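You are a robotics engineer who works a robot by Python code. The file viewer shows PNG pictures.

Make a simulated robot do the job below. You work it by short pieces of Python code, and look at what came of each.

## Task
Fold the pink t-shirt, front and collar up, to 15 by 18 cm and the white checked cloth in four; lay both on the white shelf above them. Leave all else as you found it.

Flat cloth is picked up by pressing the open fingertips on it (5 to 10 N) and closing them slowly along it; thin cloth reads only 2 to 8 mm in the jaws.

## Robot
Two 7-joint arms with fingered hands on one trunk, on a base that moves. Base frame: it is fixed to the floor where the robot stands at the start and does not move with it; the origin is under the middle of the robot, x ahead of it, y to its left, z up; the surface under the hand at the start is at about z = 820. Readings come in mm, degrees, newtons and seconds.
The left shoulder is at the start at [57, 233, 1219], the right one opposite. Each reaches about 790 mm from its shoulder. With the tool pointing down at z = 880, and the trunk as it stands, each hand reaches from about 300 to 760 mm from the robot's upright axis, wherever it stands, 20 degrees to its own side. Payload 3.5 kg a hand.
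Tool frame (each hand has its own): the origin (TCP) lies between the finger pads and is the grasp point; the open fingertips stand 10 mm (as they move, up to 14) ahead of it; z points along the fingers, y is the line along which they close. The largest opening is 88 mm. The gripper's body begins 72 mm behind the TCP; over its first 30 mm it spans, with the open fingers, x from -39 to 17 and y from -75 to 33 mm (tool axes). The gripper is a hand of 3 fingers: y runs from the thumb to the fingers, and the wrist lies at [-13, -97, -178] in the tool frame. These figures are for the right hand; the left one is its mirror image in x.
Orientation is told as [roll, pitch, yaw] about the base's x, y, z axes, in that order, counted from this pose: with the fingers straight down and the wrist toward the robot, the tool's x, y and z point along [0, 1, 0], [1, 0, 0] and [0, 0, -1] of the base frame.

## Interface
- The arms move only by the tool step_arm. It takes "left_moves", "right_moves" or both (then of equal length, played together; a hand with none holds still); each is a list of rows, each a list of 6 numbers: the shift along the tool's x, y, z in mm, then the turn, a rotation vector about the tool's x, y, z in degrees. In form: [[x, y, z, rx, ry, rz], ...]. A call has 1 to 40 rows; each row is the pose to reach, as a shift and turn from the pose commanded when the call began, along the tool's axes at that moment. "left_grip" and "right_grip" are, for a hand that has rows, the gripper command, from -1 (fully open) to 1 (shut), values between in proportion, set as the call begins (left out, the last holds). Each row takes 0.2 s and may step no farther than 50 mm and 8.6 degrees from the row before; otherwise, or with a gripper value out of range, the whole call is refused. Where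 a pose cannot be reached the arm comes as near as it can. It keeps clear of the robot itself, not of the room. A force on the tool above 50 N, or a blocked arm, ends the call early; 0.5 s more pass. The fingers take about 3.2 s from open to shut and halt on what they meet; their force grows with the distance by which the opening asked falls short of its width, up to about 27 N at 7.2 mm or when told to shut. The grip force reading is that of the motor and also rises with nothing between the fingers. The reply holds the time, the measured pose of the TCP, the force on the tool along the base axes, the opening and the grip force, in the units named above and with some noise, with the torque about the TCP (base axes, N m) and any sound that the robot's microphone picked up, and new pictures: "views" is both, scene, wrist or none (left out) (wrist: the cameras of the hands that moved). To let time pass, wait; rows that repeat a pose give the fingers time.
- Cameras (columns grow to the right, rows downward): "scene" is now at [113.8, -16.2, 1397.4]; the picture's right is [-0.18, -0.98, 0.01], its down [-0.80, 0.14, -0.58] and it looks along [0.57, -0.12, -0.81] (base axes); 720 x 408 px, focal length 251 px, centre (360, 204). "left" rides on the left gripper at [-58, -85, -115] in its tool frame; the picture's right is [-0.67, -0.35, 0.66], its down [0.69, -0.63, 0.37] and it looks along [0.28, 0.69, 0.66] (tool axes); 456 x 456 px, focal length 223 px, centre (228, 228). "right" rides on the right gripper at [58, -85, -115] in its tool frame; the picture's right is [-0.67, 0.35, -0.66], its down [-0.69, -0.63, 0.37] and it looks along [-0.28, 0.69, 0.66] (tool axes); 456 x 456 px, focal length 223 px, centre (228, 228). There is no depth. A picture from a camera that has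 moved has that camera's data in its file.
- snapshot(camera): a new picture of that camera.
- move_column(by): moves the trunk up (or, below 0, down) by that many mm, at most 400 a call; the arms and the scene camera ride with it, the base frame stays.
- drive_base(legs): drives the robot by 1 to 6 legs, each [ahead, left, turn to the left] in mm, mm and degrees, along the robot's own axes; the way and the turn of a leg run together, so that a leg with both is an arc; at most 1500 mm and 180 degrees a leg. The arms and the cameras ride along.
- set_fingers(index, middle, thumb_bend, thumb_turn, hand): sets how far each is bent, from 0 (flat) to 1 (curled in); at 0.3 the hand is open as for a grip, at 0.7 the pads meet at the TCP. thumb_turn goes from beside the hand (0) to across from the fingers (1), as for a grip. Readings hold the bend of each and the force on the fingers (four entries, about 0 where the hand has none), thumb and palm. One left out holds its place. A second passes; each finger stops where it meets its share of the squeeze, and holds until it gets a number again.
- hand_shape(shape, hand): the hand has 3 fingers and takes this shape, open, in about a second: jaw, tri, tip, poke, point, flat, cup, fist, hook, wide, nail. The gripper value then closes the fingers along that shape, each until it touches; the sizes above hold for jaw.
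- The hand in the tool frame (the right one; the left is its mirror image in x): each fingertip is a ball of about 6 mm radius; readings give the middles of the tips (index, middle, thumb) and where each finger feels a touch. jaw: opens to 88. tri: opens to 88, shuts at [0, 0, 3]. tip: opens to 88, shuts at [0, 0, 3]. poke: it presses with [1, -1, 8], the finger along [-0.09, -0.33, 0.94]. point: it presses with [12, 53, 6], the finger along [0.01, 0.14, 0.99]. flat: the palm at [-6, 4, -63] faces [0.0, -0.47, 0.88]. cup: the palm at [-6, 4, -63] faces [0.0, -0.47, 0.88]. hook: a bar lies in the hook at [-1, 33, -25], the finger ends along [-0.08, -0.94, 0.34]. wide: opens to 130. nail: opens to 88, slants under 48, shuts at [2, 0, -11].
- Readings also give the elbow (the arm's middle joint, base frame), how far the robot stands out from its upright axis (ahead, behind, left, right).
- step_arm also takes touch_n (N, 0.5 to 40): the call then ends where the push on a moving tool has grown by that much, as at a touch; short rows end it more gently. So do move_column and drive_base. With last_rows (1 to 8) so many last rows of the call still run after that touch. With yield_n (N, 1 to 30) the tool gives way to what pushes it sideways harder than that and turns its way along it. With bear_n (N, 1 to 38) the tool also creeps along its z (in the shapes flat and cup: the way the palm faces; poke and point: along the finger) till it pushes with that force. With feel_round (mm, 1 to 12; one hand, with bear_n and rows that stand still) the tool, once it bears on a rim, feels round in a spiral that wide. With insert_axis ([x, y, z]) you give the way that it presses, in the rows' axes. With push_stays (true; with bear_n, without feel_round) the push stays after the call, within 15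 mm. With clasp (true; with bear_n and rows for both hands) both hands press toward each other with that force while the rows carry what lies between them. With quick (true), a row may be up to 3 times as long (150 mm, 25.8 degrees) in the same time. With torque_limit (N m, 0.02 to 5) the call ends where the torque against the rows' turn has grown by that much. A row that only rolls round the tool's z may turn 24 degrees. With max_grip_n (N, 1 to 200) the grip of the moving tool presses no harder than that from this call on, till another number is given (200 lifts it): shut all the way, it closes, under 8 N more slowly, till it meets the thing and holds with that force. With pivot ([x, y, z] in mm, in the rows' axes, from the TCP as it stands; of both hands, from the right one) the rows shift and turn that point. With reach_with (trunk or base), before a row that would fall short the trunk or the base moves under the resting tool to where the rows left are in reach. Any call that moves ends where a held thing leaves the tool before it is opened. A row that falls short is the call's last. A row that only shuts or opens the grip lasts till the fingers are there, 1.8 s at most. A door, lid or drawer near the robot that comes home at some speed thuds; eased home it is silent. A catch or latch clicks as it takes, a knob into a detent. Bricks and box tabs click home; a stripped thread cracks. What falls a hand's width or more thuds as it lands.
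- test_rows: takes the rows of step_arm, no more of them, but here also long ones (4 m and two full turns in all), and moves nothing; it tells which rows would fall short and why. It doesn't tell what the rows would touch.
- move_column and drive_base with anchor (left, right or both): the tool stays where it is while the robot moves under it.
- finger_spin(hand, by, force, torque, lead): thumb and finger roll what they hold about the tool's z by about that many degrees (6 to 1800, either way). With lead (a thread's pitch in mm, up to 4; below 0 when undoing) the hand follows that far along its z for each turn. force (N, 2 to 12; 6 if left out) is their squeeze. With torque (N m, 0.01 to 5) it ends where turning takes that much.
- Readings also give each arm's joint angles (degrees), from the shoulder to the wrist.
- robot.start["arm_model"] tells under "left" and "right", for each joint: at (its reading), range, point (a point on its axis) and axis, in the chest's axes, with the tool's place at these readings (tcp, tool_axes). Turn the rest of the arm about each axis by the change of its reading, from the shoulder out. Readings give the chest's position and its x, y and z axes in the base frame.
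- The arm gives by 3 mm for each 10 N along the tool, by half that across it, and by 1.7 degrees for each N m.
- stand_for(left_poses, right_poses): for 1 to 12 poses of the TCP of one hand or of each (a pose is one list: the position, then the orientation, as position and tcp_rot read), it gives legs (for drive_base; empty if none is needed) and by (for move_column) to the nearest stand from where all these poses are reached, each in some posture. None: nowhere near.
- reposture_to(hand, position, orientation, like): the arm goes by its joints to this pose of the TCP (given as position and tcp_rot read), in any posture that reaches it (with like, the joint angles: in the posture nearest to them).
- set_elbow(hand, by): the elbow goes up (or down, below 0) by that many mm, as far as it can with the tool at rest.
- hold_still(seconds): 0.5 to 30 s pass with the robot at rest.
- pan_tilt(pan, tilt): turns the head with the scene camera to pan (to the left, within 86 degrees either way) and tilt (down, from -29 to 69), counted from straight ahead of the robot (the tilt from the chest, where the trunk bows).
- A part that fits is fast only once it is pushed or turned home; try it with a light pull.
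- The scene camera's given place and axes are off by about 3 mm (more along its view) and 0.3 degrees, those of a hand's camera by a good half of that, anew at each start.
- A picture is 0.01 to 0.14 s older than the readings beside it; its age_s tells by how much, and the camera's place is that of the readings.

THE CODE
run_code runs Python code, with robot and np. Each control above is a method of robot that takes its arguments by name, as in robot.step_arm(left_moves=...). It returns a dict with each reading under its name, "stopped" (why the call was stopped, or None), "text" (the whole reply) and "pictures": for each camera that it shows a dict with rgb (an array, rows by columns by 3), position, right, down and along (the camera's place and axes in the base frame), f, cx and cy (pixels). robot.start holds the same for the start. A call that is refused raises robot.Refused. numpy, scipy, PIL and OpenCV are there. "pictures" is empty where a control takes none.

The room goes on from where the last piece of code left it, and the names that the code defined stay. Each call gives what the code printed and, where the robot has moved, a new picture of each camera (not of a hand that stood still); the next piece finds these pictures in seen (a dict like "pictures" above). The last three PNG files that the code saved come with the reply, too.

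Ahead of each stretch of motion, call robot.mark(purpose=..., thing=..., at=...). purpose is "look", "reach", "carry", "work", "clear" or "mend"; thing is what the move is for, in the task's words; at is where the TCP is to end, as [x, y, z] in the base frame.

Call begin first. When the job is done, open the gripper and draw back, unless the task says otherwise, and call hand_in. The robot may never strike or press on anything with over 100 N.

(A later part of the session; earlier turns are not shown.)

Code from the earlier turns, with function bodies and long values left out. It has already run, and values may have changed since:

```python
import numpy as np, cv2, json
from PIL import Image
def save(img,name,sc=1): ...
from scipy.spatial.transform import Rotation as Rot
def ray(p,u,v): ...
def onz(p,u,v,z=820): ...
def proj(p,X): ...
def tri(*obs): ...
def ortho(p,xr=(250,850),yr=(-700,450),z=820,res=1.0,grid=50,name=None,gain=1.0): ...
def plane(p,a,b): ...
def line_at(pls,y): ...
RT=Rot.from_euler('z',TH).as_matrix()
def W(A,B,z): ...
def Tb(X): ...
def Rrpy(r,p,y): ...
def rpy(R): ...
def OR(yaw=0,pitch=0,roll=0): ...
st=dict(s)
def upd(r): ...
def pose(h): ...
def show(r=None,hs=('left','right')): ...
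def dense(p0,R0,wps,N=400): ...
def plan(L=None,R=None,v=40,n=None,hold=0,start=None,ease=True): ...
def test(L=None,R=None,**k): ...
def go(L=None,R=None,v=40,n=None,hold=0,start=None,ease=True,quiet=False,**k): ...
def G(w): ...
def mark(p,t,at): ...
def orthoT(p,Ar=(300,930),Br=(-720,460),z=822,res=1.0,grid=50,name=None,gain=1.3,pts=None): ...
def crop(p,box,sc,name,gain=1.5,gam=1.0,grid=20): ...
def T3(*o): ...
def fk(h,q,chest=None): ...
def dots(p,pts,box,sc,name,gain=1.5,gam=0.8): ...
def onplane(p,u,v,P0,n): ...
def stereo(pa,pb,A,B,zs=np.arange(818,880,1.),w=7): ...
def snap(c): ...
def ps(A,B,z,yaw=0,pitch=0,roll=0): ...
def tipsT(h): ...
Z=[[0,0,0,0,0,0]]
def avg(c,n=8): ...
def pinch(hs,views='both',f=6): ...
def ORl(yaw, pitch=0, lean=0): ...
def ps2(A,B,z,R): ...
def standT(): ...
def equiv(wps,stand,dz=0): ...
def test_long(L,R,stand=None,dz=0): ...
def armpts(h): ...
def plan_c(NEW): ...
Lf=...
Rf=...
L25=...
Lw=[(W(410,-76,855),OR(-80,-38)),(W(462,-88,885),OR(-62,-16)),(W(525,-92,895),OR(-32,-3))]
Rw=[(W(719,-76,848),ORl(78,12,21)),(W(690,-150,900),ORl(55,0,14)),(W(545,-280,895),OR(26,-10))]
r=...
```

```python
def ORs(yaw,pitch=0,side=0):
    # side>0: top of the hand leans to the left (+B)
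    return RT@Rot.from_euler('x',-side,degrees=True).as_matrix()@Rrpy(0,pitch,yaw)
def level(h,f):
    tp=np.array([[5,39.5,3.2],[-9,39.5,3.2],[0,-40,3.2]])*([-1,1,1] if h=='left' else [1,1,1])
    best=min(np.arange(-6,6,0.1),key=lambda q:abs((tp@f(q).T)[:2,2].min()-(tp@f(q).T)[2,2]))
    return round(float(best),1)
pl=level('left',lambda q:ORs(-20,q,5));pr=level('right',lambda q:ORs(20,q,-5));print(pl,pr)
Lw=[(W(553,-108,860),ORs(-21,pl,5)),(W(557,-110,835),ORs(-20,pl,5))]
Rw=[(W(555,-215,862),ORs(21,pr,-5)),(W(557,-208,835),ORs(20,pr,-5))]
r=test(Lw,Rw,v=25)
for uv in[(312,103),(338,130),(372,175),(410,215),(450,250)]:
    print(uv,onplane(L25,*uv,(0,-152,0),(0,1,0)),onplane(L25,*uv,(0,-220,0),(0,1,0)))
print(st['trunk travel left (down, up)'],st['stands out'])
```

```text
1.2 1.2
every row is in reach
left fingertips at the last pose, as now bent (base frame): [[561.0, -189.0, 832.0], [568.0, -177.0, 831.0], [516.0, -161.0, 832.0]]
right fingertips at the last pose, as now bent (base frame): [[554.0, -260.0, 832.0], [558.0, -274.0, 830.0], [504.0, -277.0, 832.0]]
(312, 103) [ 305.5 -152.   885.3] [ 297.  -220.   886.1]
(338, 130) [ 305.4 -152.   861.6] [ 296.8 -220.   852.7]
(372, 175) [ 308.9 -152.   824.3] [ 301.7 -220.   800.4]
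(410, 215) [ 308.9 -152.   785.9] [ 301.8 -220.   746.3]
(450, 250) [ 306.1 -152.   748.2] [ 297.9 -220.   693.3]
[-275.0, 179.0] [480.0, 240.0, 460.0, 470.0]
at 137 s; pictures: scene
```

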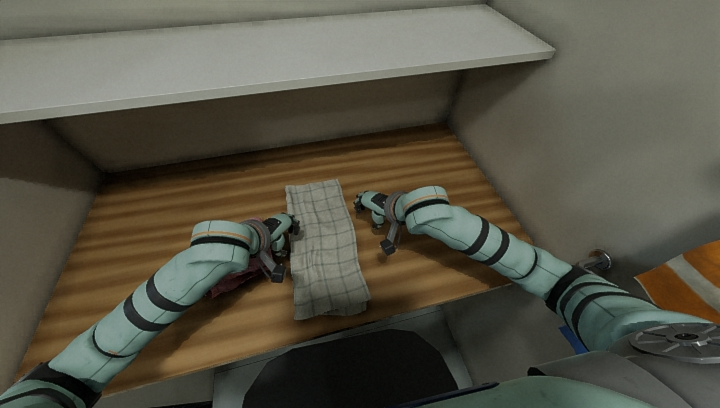

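```python
mark('reach','white checked cloth: middle, for the second fold',W(557,-208,831))
r=go(Lw,Rw,v=22,left_grip=G(66),right_grip=G(66),views='none')
r=upd(robot.step_arm(left_moves=Z*6,right_moves=Z*6,bear_n=8,views='both'));show(r)
P=r['pictures'];L27,R27=P['left'],P['right']
print(tipsT('left'),tipsT('right'))
orthoT(L27,(480,640),(-260,-60),z=824,res=0.25,name='a.png',gain=1.9,pts=list(tipsT('left'))+list(tipsT('right')),grid=20)
orthoT(R27,(480,640),(-280,-80),z=824,res=0.25,name='b.png',gain=1.8,pts=list(tipsT('right'))+list(tipsT('left')),grid=20)
```

```text
t 138.4 stopped: None
left T [ 556.4 -109.3  834.1] rpy [ -4.4  -0.1 -20.2] F [0.1, -0.6, 0.7] w 63.9 gf 0.0 ff [0.1, 0.0, 0.0, 0.0, 0.1, 0.0] elb [324.7 186.6 949. ] q [ 25.  28. -41. 115.  42. -91.  69.]
right T [ 557.2 -208.1  834.3] rpy [ 4.5 -0.3 20. ] F [1.0, -1.1, -2.0] w 65.5 gf 0.0 ff [0.1, 0.0, 0.1, 0.0, 0.0, 0.0] elb [ 297.8 -486.   948. ] q [ 30.  22. -44. 108.  43. -88.  62.]
t 140.1 stopped: None
left T [ 556.1 -109.3  830.9] rpy [ -4.2  -0.4 -20.2] F [-0.2, 0.8, 6.9] w 64.2 gf 0.1 ff [0.1, 0.0, 0.0, 0.0, 0.1, 0.0] elb [323.6 187.4 948. ] q [ 25.  28. -41. 114.  41. -90.  69.]
right T [ 557.9 -207.2  830.5] rpy [ 4.5 -0.7 20. ] F [0.4, -2.5, 8.2] w 67.2 gf 6.4 ff [0.0, 0.0, 0.1, 0.0, 0.0, 0.0] elb [ 297.8 -486.   948. ] q [ 30.  22. -44. 107.  42. -87.  62.]
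[[ 590.6 -128.   828.8]
 [ 595.2 -115.1  827.4]
 [ 519.   -95.5  828.6]] [[ 592.7 -188.8  827. ]
 [ 597.7 -201.7  827.7]
 [ 520.1 -220.4  826.6]]
at 140 s; pictures: scene, right, left, a.png, b.png
```

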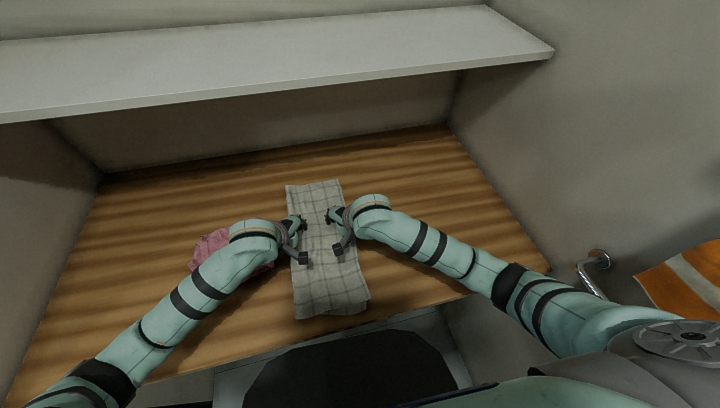

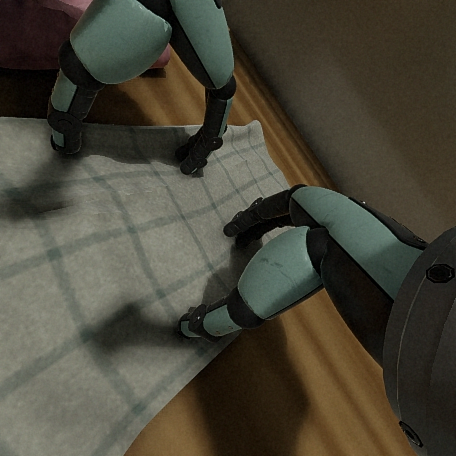

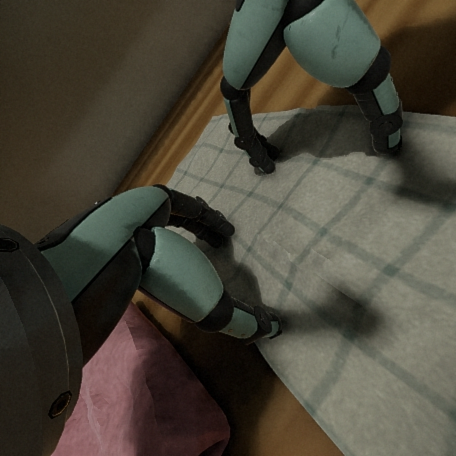

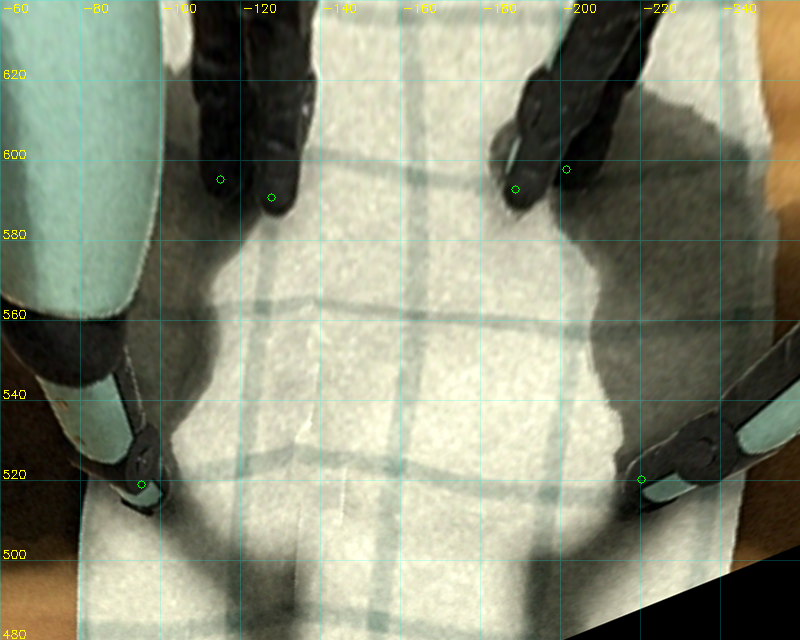

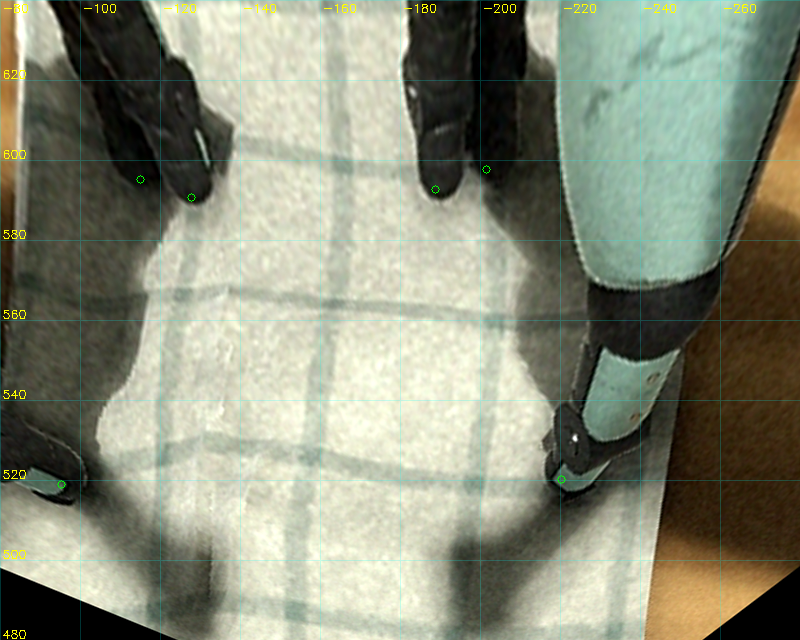

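```python
show()
p=avg('scene',4)
Image.fromarray(p['rgb']).resize((1440,816),Image.LANCZOS).save('s.png')
l=snap('left');r_=snap('right')
Image.fromarray(np.hstack([l['rgb'],r_['rgb']])).resize((1824,912),Image.LANCZOS).save('w.png')
orthoT(p,(330,930),(-450,250),z=825,res=0.8,name='o.png');
print(st['head pan, tilt'])
```

```text
left T [ 556.1 -109.3  830.9] rpy [ -4.2  -0.4 -20.2] F [-0.2, 0.8, 6.9] w 64.2 gf 0.1 ff [0.1, 0.0, 0.0, 0.0, 0.1, 0.0] elb [323.6 187.4 948. ] q [ 25.  28. -41. 114.  41. -90.  69.]
right T [ 557.9 -207.2  830.5] rpy [ 4.5 -0.7 20. ] F [0.4, -2.5, 8.2] w 67.2 gf 6.4 ff [0.0, 0.0, 0.1, 0.0, 0.0, 0.0] elb [ 297.8 -486.   948. ] q [ 30.  22. -44. 107.  42. -87.  62.]
[-10.3, 49.2]
at 140 s; pictures: s.png, w.png, o.png
```

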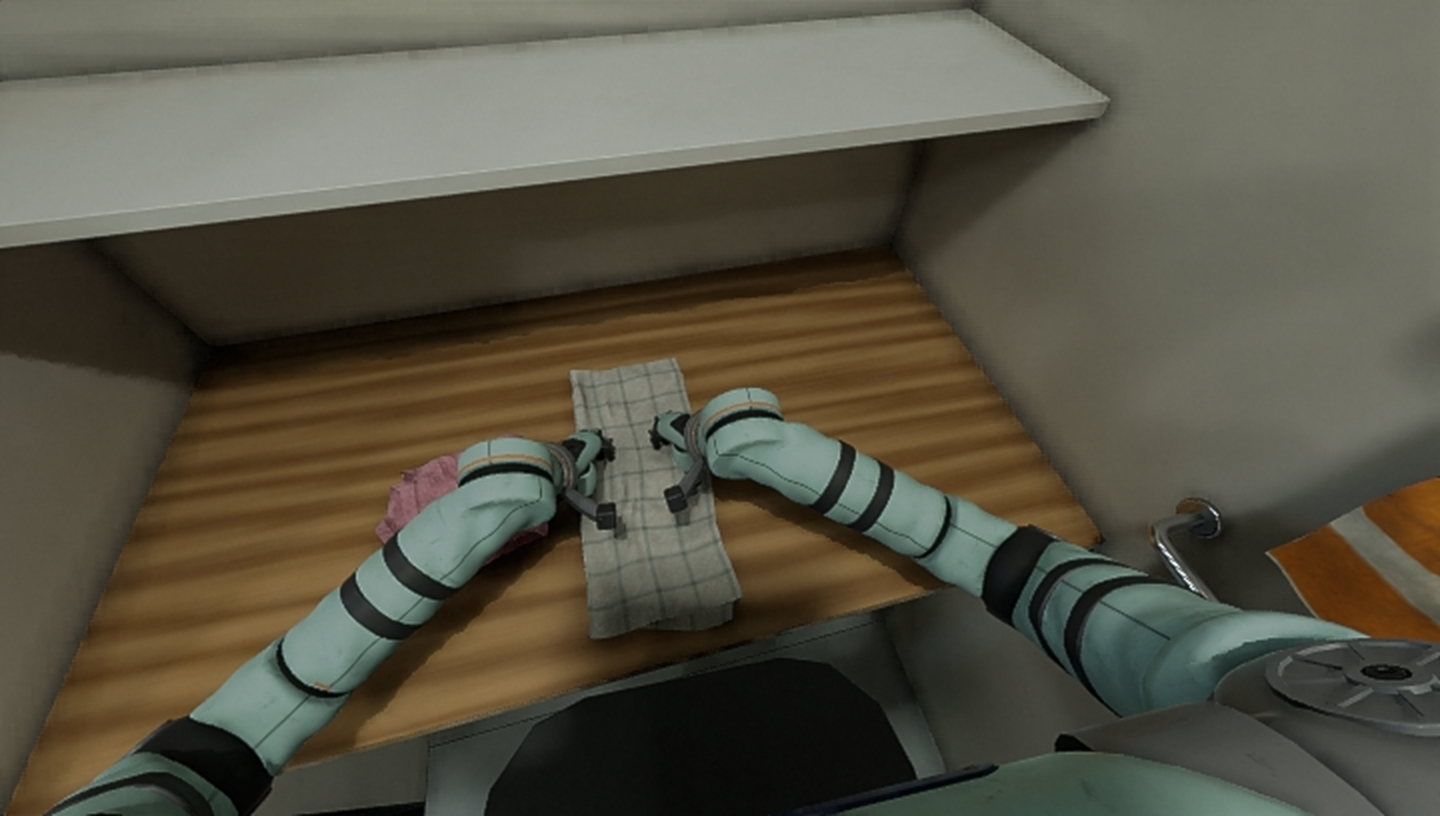

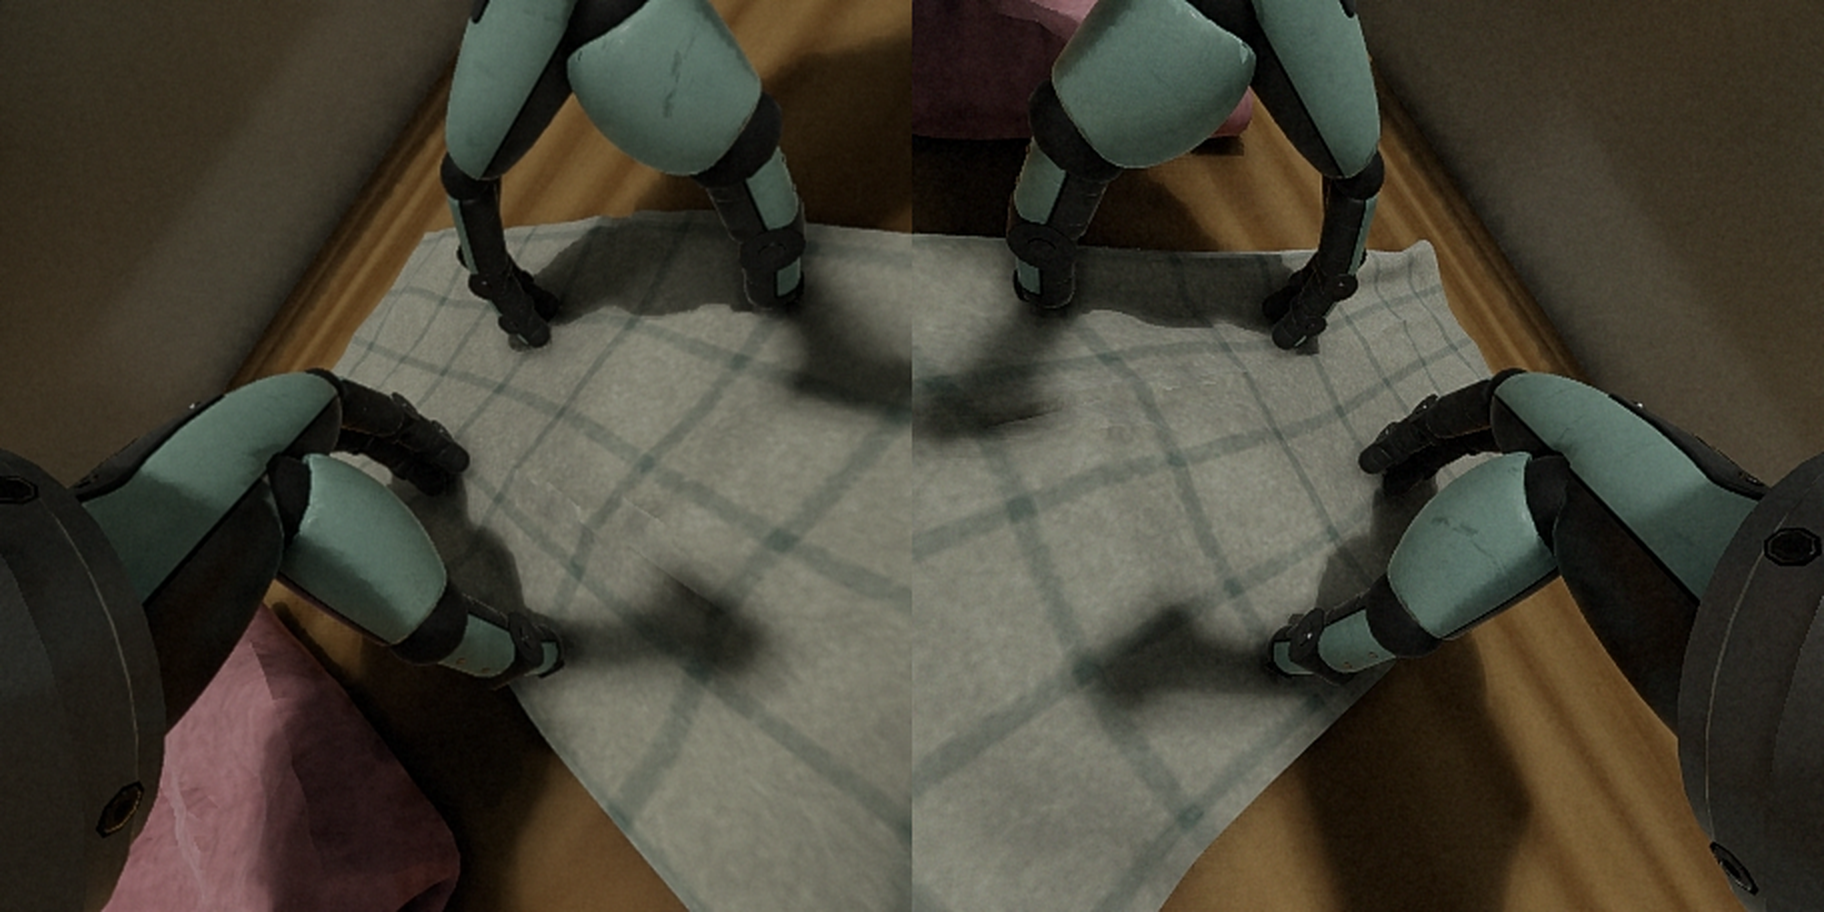

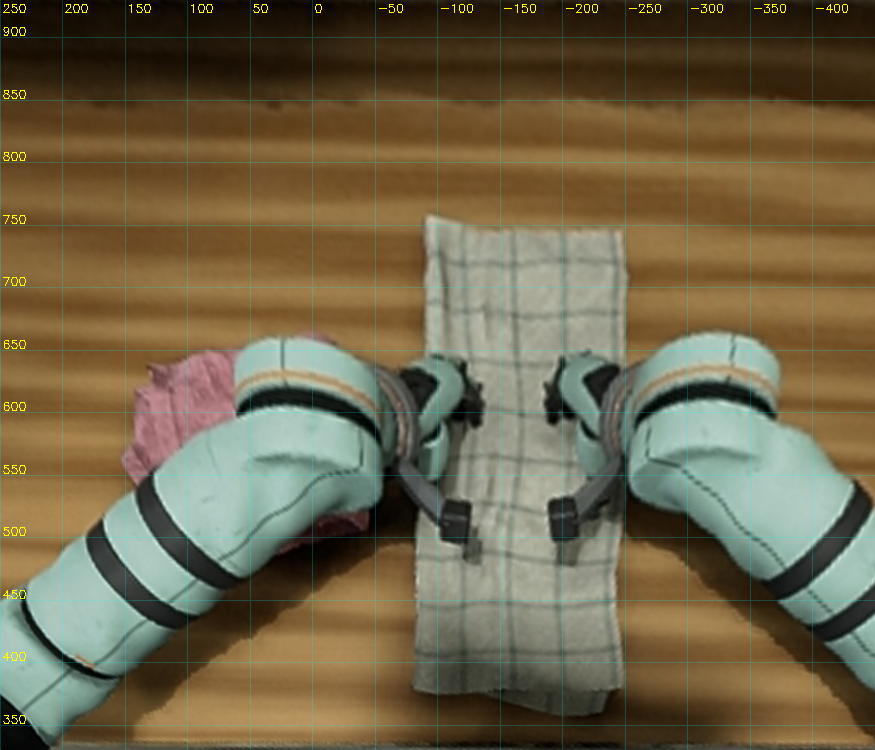

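```python
mark('work','white checked cloth',W(557,-158,831))
r=upd(robot.step_arm(left_moves=Z*2,right_moves=Z*2,bear_n=8,left_grip=1,right_grip=1,views='both'));show(r)
for h in('left','right'):
    print(h,st[h+'_fingertips'],st[h+'_finger forces'])
def both(name='w.png',gam=0.75):
    l=snap('left');r_=snap('right')
    im=np.hstack([l['rgb'],r_['rgb']]).astype(float)/255
    Image.fromarray((np.clip(im**gam*1.1,0,1)*255).astype(np.uint8)).resize((1824,912),Image.LANCZOS).save(name)
    return l,r_
both();
```

```text
t 143.8 stopped: None
left T [ 556.  -110.6  831.3] rpy [ -4.6  -0.5 -19.9] F [0.7, -0.6, 9.9] w 1.4 gf 27.0 ff [0.0, 0.0, 0.0, 0.0, 0.0, 0.0] elb [322.7 186.3 948. ] q [ 25.  28. -41. 114.  41. -90.  69.]
right T [ 557.5 -206.1  830.7] rpy [ 4.7 -0.7 20.1] F [0.6, 1.1, 8.0] w 6.4 gf 27.1 ff [0.1, 0.0, 0.0, 0.0, 0.0, 0.0] elb [ 297.7 -485.   948. ] q [ 30.  22. -44. 107.  42. -87.  62.]
left [[-5.8, 0.5, 3.6], [9.5, 8.1, 1.3], [0.9, -10.0, 1.7]] [0.0, 0.0, 0.0, 0.0, 0.0, 0.0]
right [[5.8, 8.8, 3.1], [-7.7, 8.4, 3.5], [1.7, -2.2, -1.3]] [0.1, 0.0, 0.0, 0.0, 0.0, 0.0]
at 144 s; pictures: scene, right, left, w.png
```

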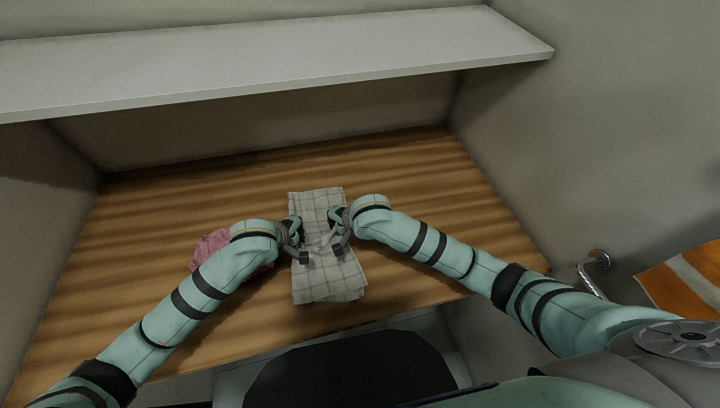

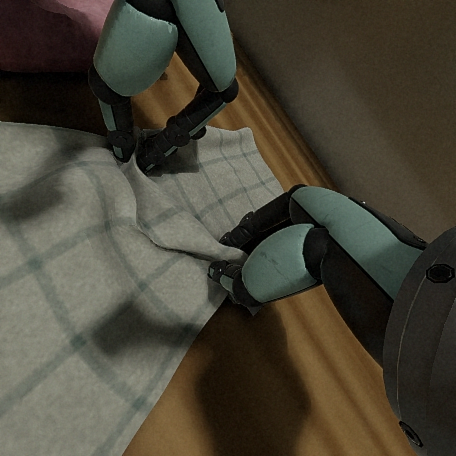

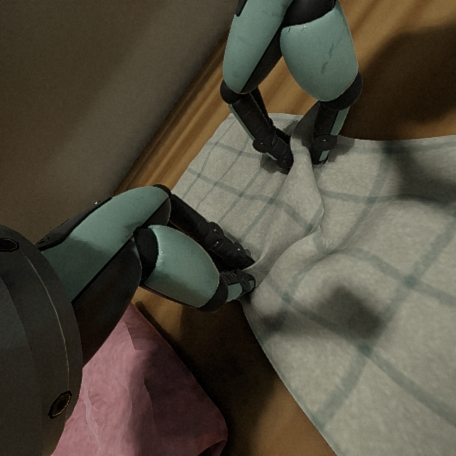

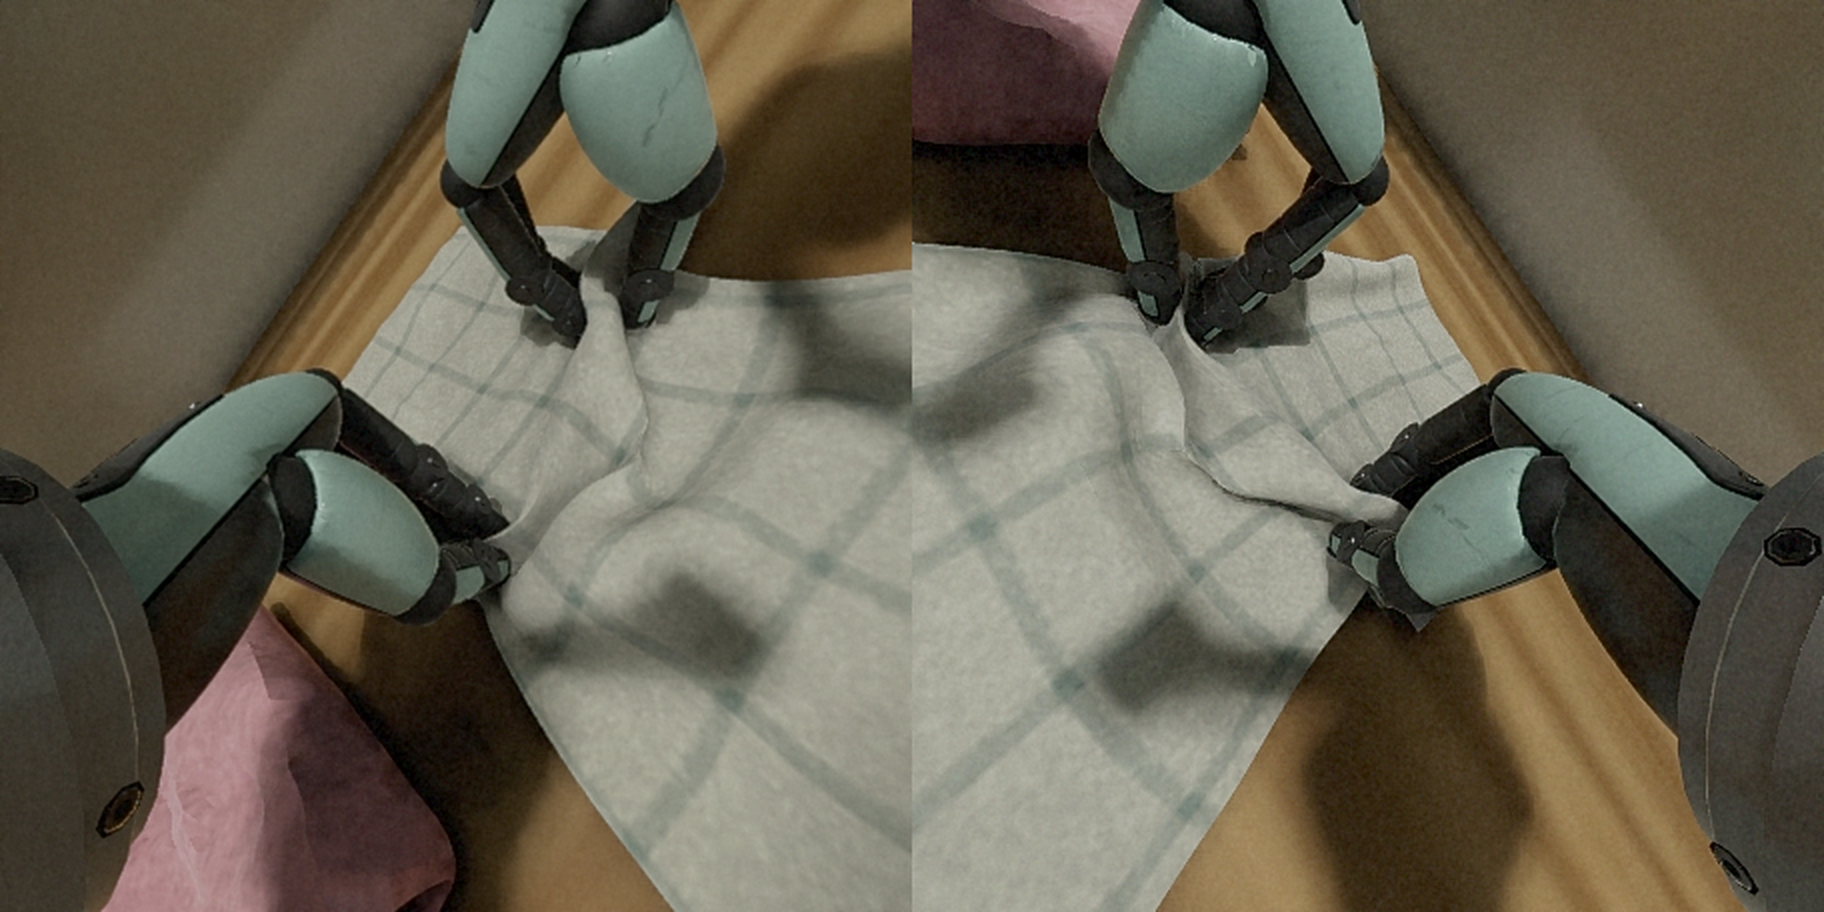

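```python
mark('work','white checked cloth',W(557,-158,930))
Lw=[(W(556,-109,930),ORs(-20,0,5))];Rw=[(W(557,-207,930),ORs(20,0,-5))]
r=go(Lw,Rw,v=22,views='both')
for h in('left','right'):
    print(h,st[h+'_fingertips'],st[h+'_finger forces'])
both();
```

```text
t 145.5 stopped: None
left T [ 556.6 -108.7  926.4] rpy [ -4.6  -1.7 -20. ] F [-1.8, -1.9, 0.4] w 0.2 gf 27.0 ff [0.0, 0.1, 0.0, 0.0, 0.0, 0.1] elb [353.3 174.8 962. ] q [  31.   27.  -34.  126.   57. -112.   78.]
right T [ 557.4 -207.1  926.6] rpy [ 4.5 -1.5 20.1] F [0.7, -0.5, -1.6] w 2.3 gf 26.4 ff [0.0, 0.0, 0.1, 0.1, 0.0, 0.0] elb [ 329.  -477.3  965. ] q [  36.   20.  -37.  118.   57. -109.   71.]
left [[-6.4, 1.0, 3.0], [10.9, 6.9, 1.2], [0.5, -8.8, 1.4]] [0.0, 0.1, 0.0, 0.0, 0.0, 0.1]
right [[5.5, 8.5, 4.7], [-7.9, 5.1, 4.4], [1.7, -2.5, -0.5]] [0.0, 0.0, 0.1, 0.1, 0.0, 0.0]
at 146 s; pictures: scene, right, left, w.png
```

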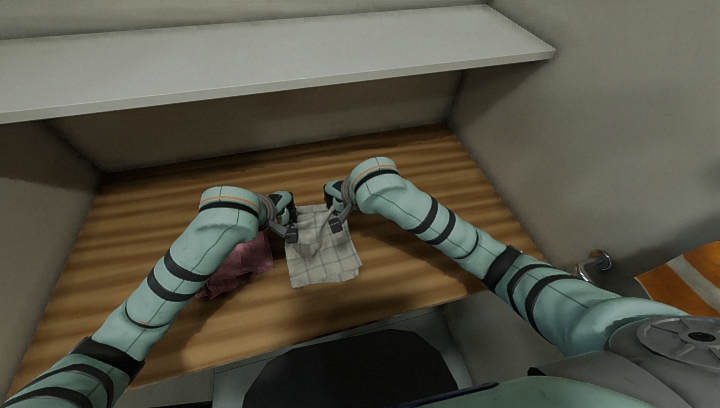

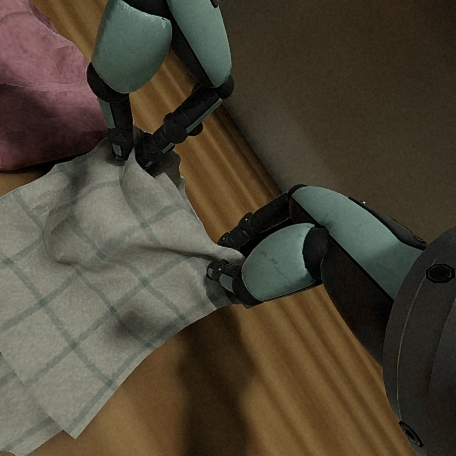

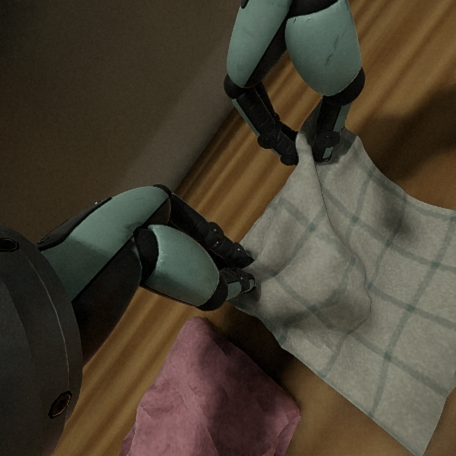

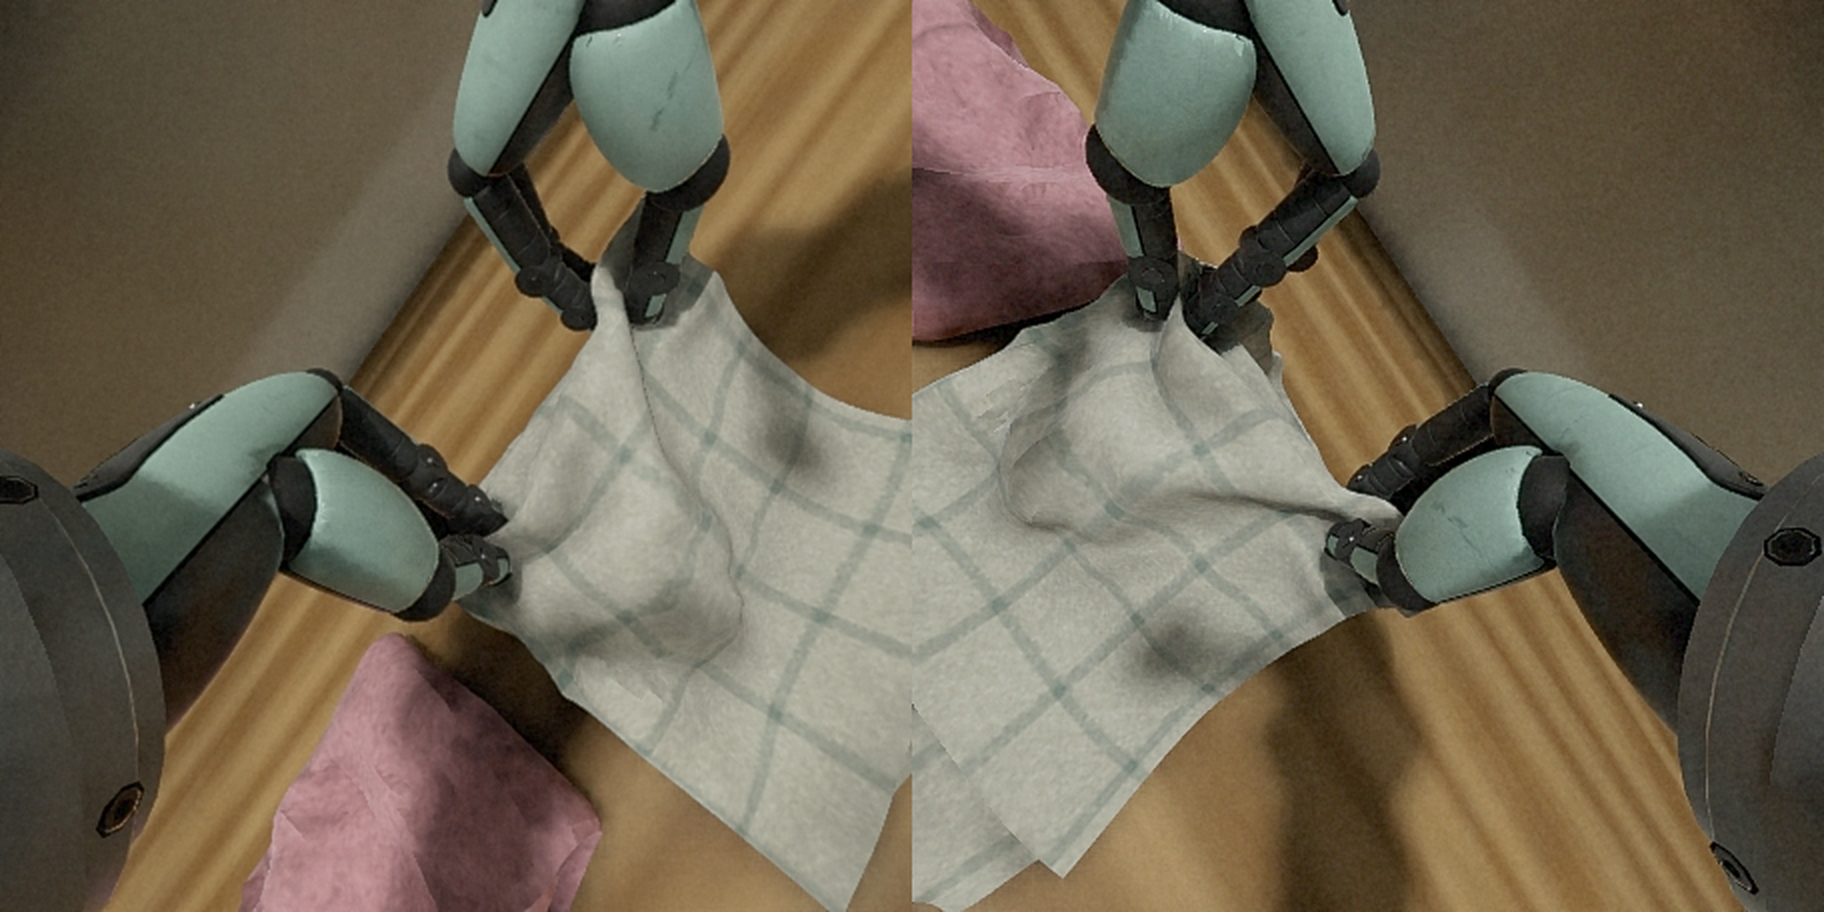

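```python
p=avg('scene',6)
crop(p,(250,160,400,310),6,'c.png',1.3,0.85,False) if False else None
orthoT(p,(330,760),(-350,50),z=825,res=0.5,name='o.png');
r_=avg('right',4)
orthoT(r_,(380,700),(-330,0),z=825,res=0.4,name='o2.png');
l=avg('left',4)
orthoT(l,(380,700),(-330,0),z=825,res=0.4,name='o3.png');
```

```text
at 146 s; pictures: o.png, o2.png, o3.png
```

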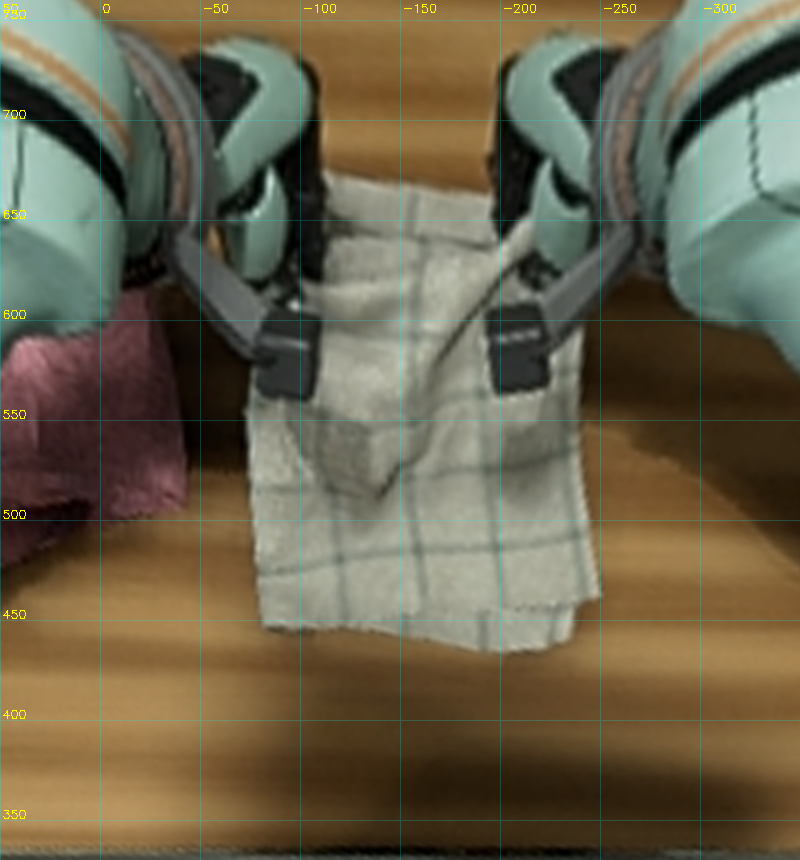

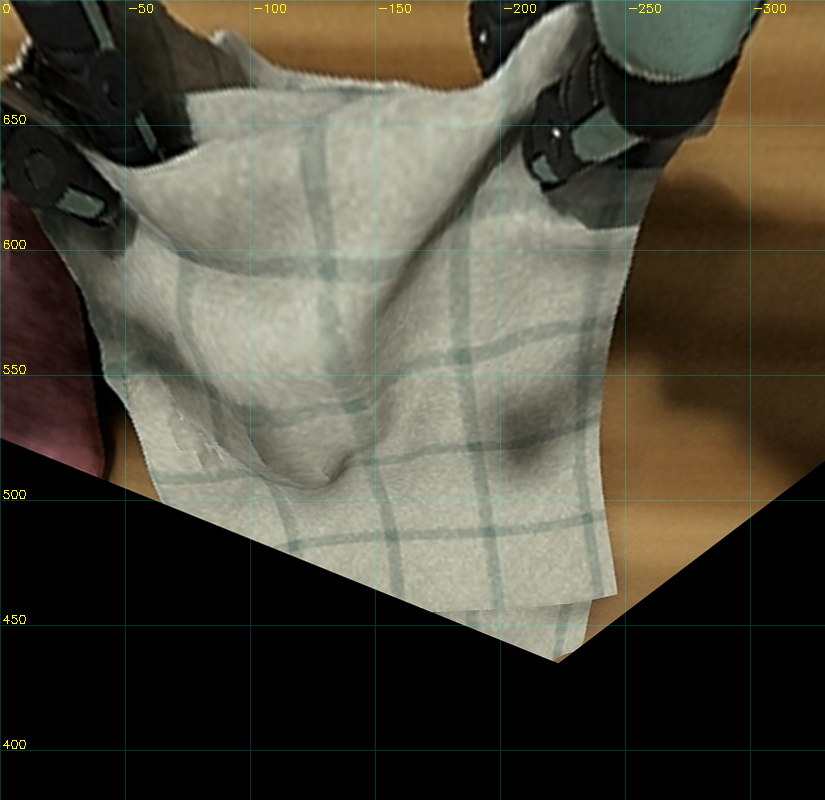

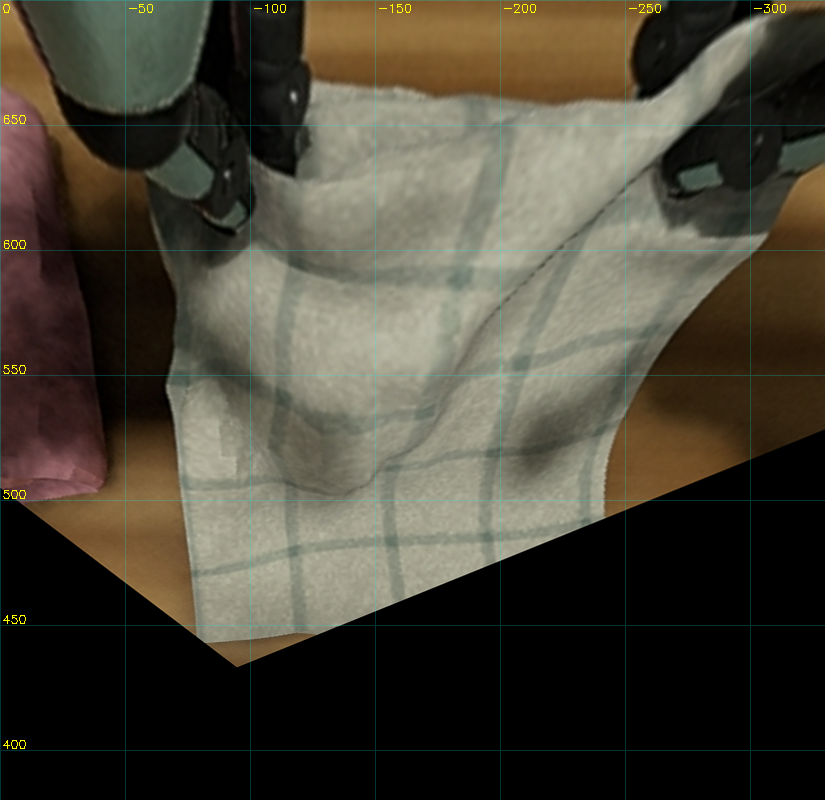

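```python
def pair(A,Bc,z,pitch,yaw=20,half=52,side=5):
    return (W(A,Bc+half,z),ORs(-yaw,pitch,side)),(W(A,Bc-half,z),ORs(yaw,pitch,-side))
wp=[pair(560,-170,1040,-12),pair(570,-200,1180,-30),pair(610,-215,1250,-38),pair(700,-220,1245,-38),pair(800,-220,1215,-34),pair(868,-220,1198,-30)]
Lw=[w[0] for w in wp];Rw=[w[1] for w in wp]
r=test(Lw,Rw,v=35)
```

```text
every row is in reach
left fingertips at the last pose, as now bent (base frame): [[843.0, -274.0, 1196.0], [854.0, -261.0, 1199.0], [838.0, -264.0, 1191.0]]
right fingertips at the last pose, as now bent (base frame): [[838.0, -366.0, 1198.0], [839.0, -379.0, 1195.0], [828.0, -371.0, 1196.0]]
at 146 s; pictures: scene
```

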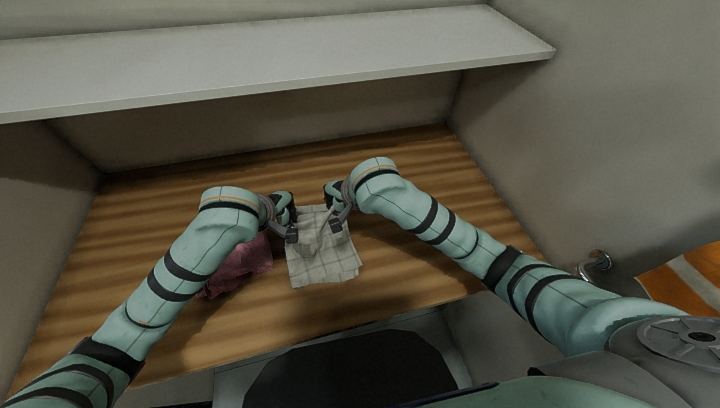

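```python
mark('carry','white checked cloth',W(557,-158,1096))
r=upd(robot.move_column(by=170));show(r)
for k in ['trunk travel left (down, up)','stands out','chest position','chest axes']: print(k,st[k])
print(armpts('left')[[1,3,5]],armpts('right')[[1,3,5]])
for h in('left','right'):
    print(h,st[h+'_fingertips'],st[h+'_finger forces'])
both();
p=snap('scene');crop(p,(200,100,480,330),4,'c.png',1.2,0.9);
```

```text
t 148.3 stopped: None
left T [ 556.8 -109.  1095.2] rpy [ -4.6  -1.6 -20. ] F [-1.8, -1.8, 1.1] w 0.5 gf 27.2 ff [0.0, 0.0, 0.0, 0.0, 0.0, 0.0] elb [ 339.1  175.1 1146. ] q [  29.   26.  -35.  119.   56. -106.   74.]
right T [ 557.5 -207.7 1094.5] rpy [ 4.5 -1.5 20. ] F [0.1, 1.3, -1.3] w 2.3 gf 26.8 ff [0.1, 0.0, 0.0, 0.1, 0.0, 0.0] elb [ 314.  -478.1 1151. ] q [  35.   21.  -39.  112.   56. -102.   67.]
trunk travel left (down, up) [-445.0, 9.0]
stands out [480.0, 240.0, 420.0, 380.0]
chest position [81.7, -162.1, 1371.8]
chest axes [[0.9819, -0.1895, -0.0022], [0.1895, 0.9819, -0.0001], [0.0022, -0.0003, 1.0]]
[[ 164.9   85.7 1374.7]
 [ 339.3  177.3 1145.1]
 [ 468.1  -46.9 1270. ]] [[ 130.4 -392.  1376.5]
 [ 314.4 -476.6 1151.8]
 [ 469.  -265.6 1270.6]]
left [[-6.4, 1.0, 3.0], [10.9, 6.9, 1.2], [0.5, -8.8, 1.4]] [0.0, 0.0, 0.0, 0.0, 0.0, 0.0]
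right [[5.5, 8.5, 4.7], [-7.9, 5.1, 4.4], [1.7, -2.5, -0.5]] [0.1, 0.0, 0.0, 0.1, 0.0, 0.0]
at 149 s; pictures: scene, right, left, w.png, c.png
```

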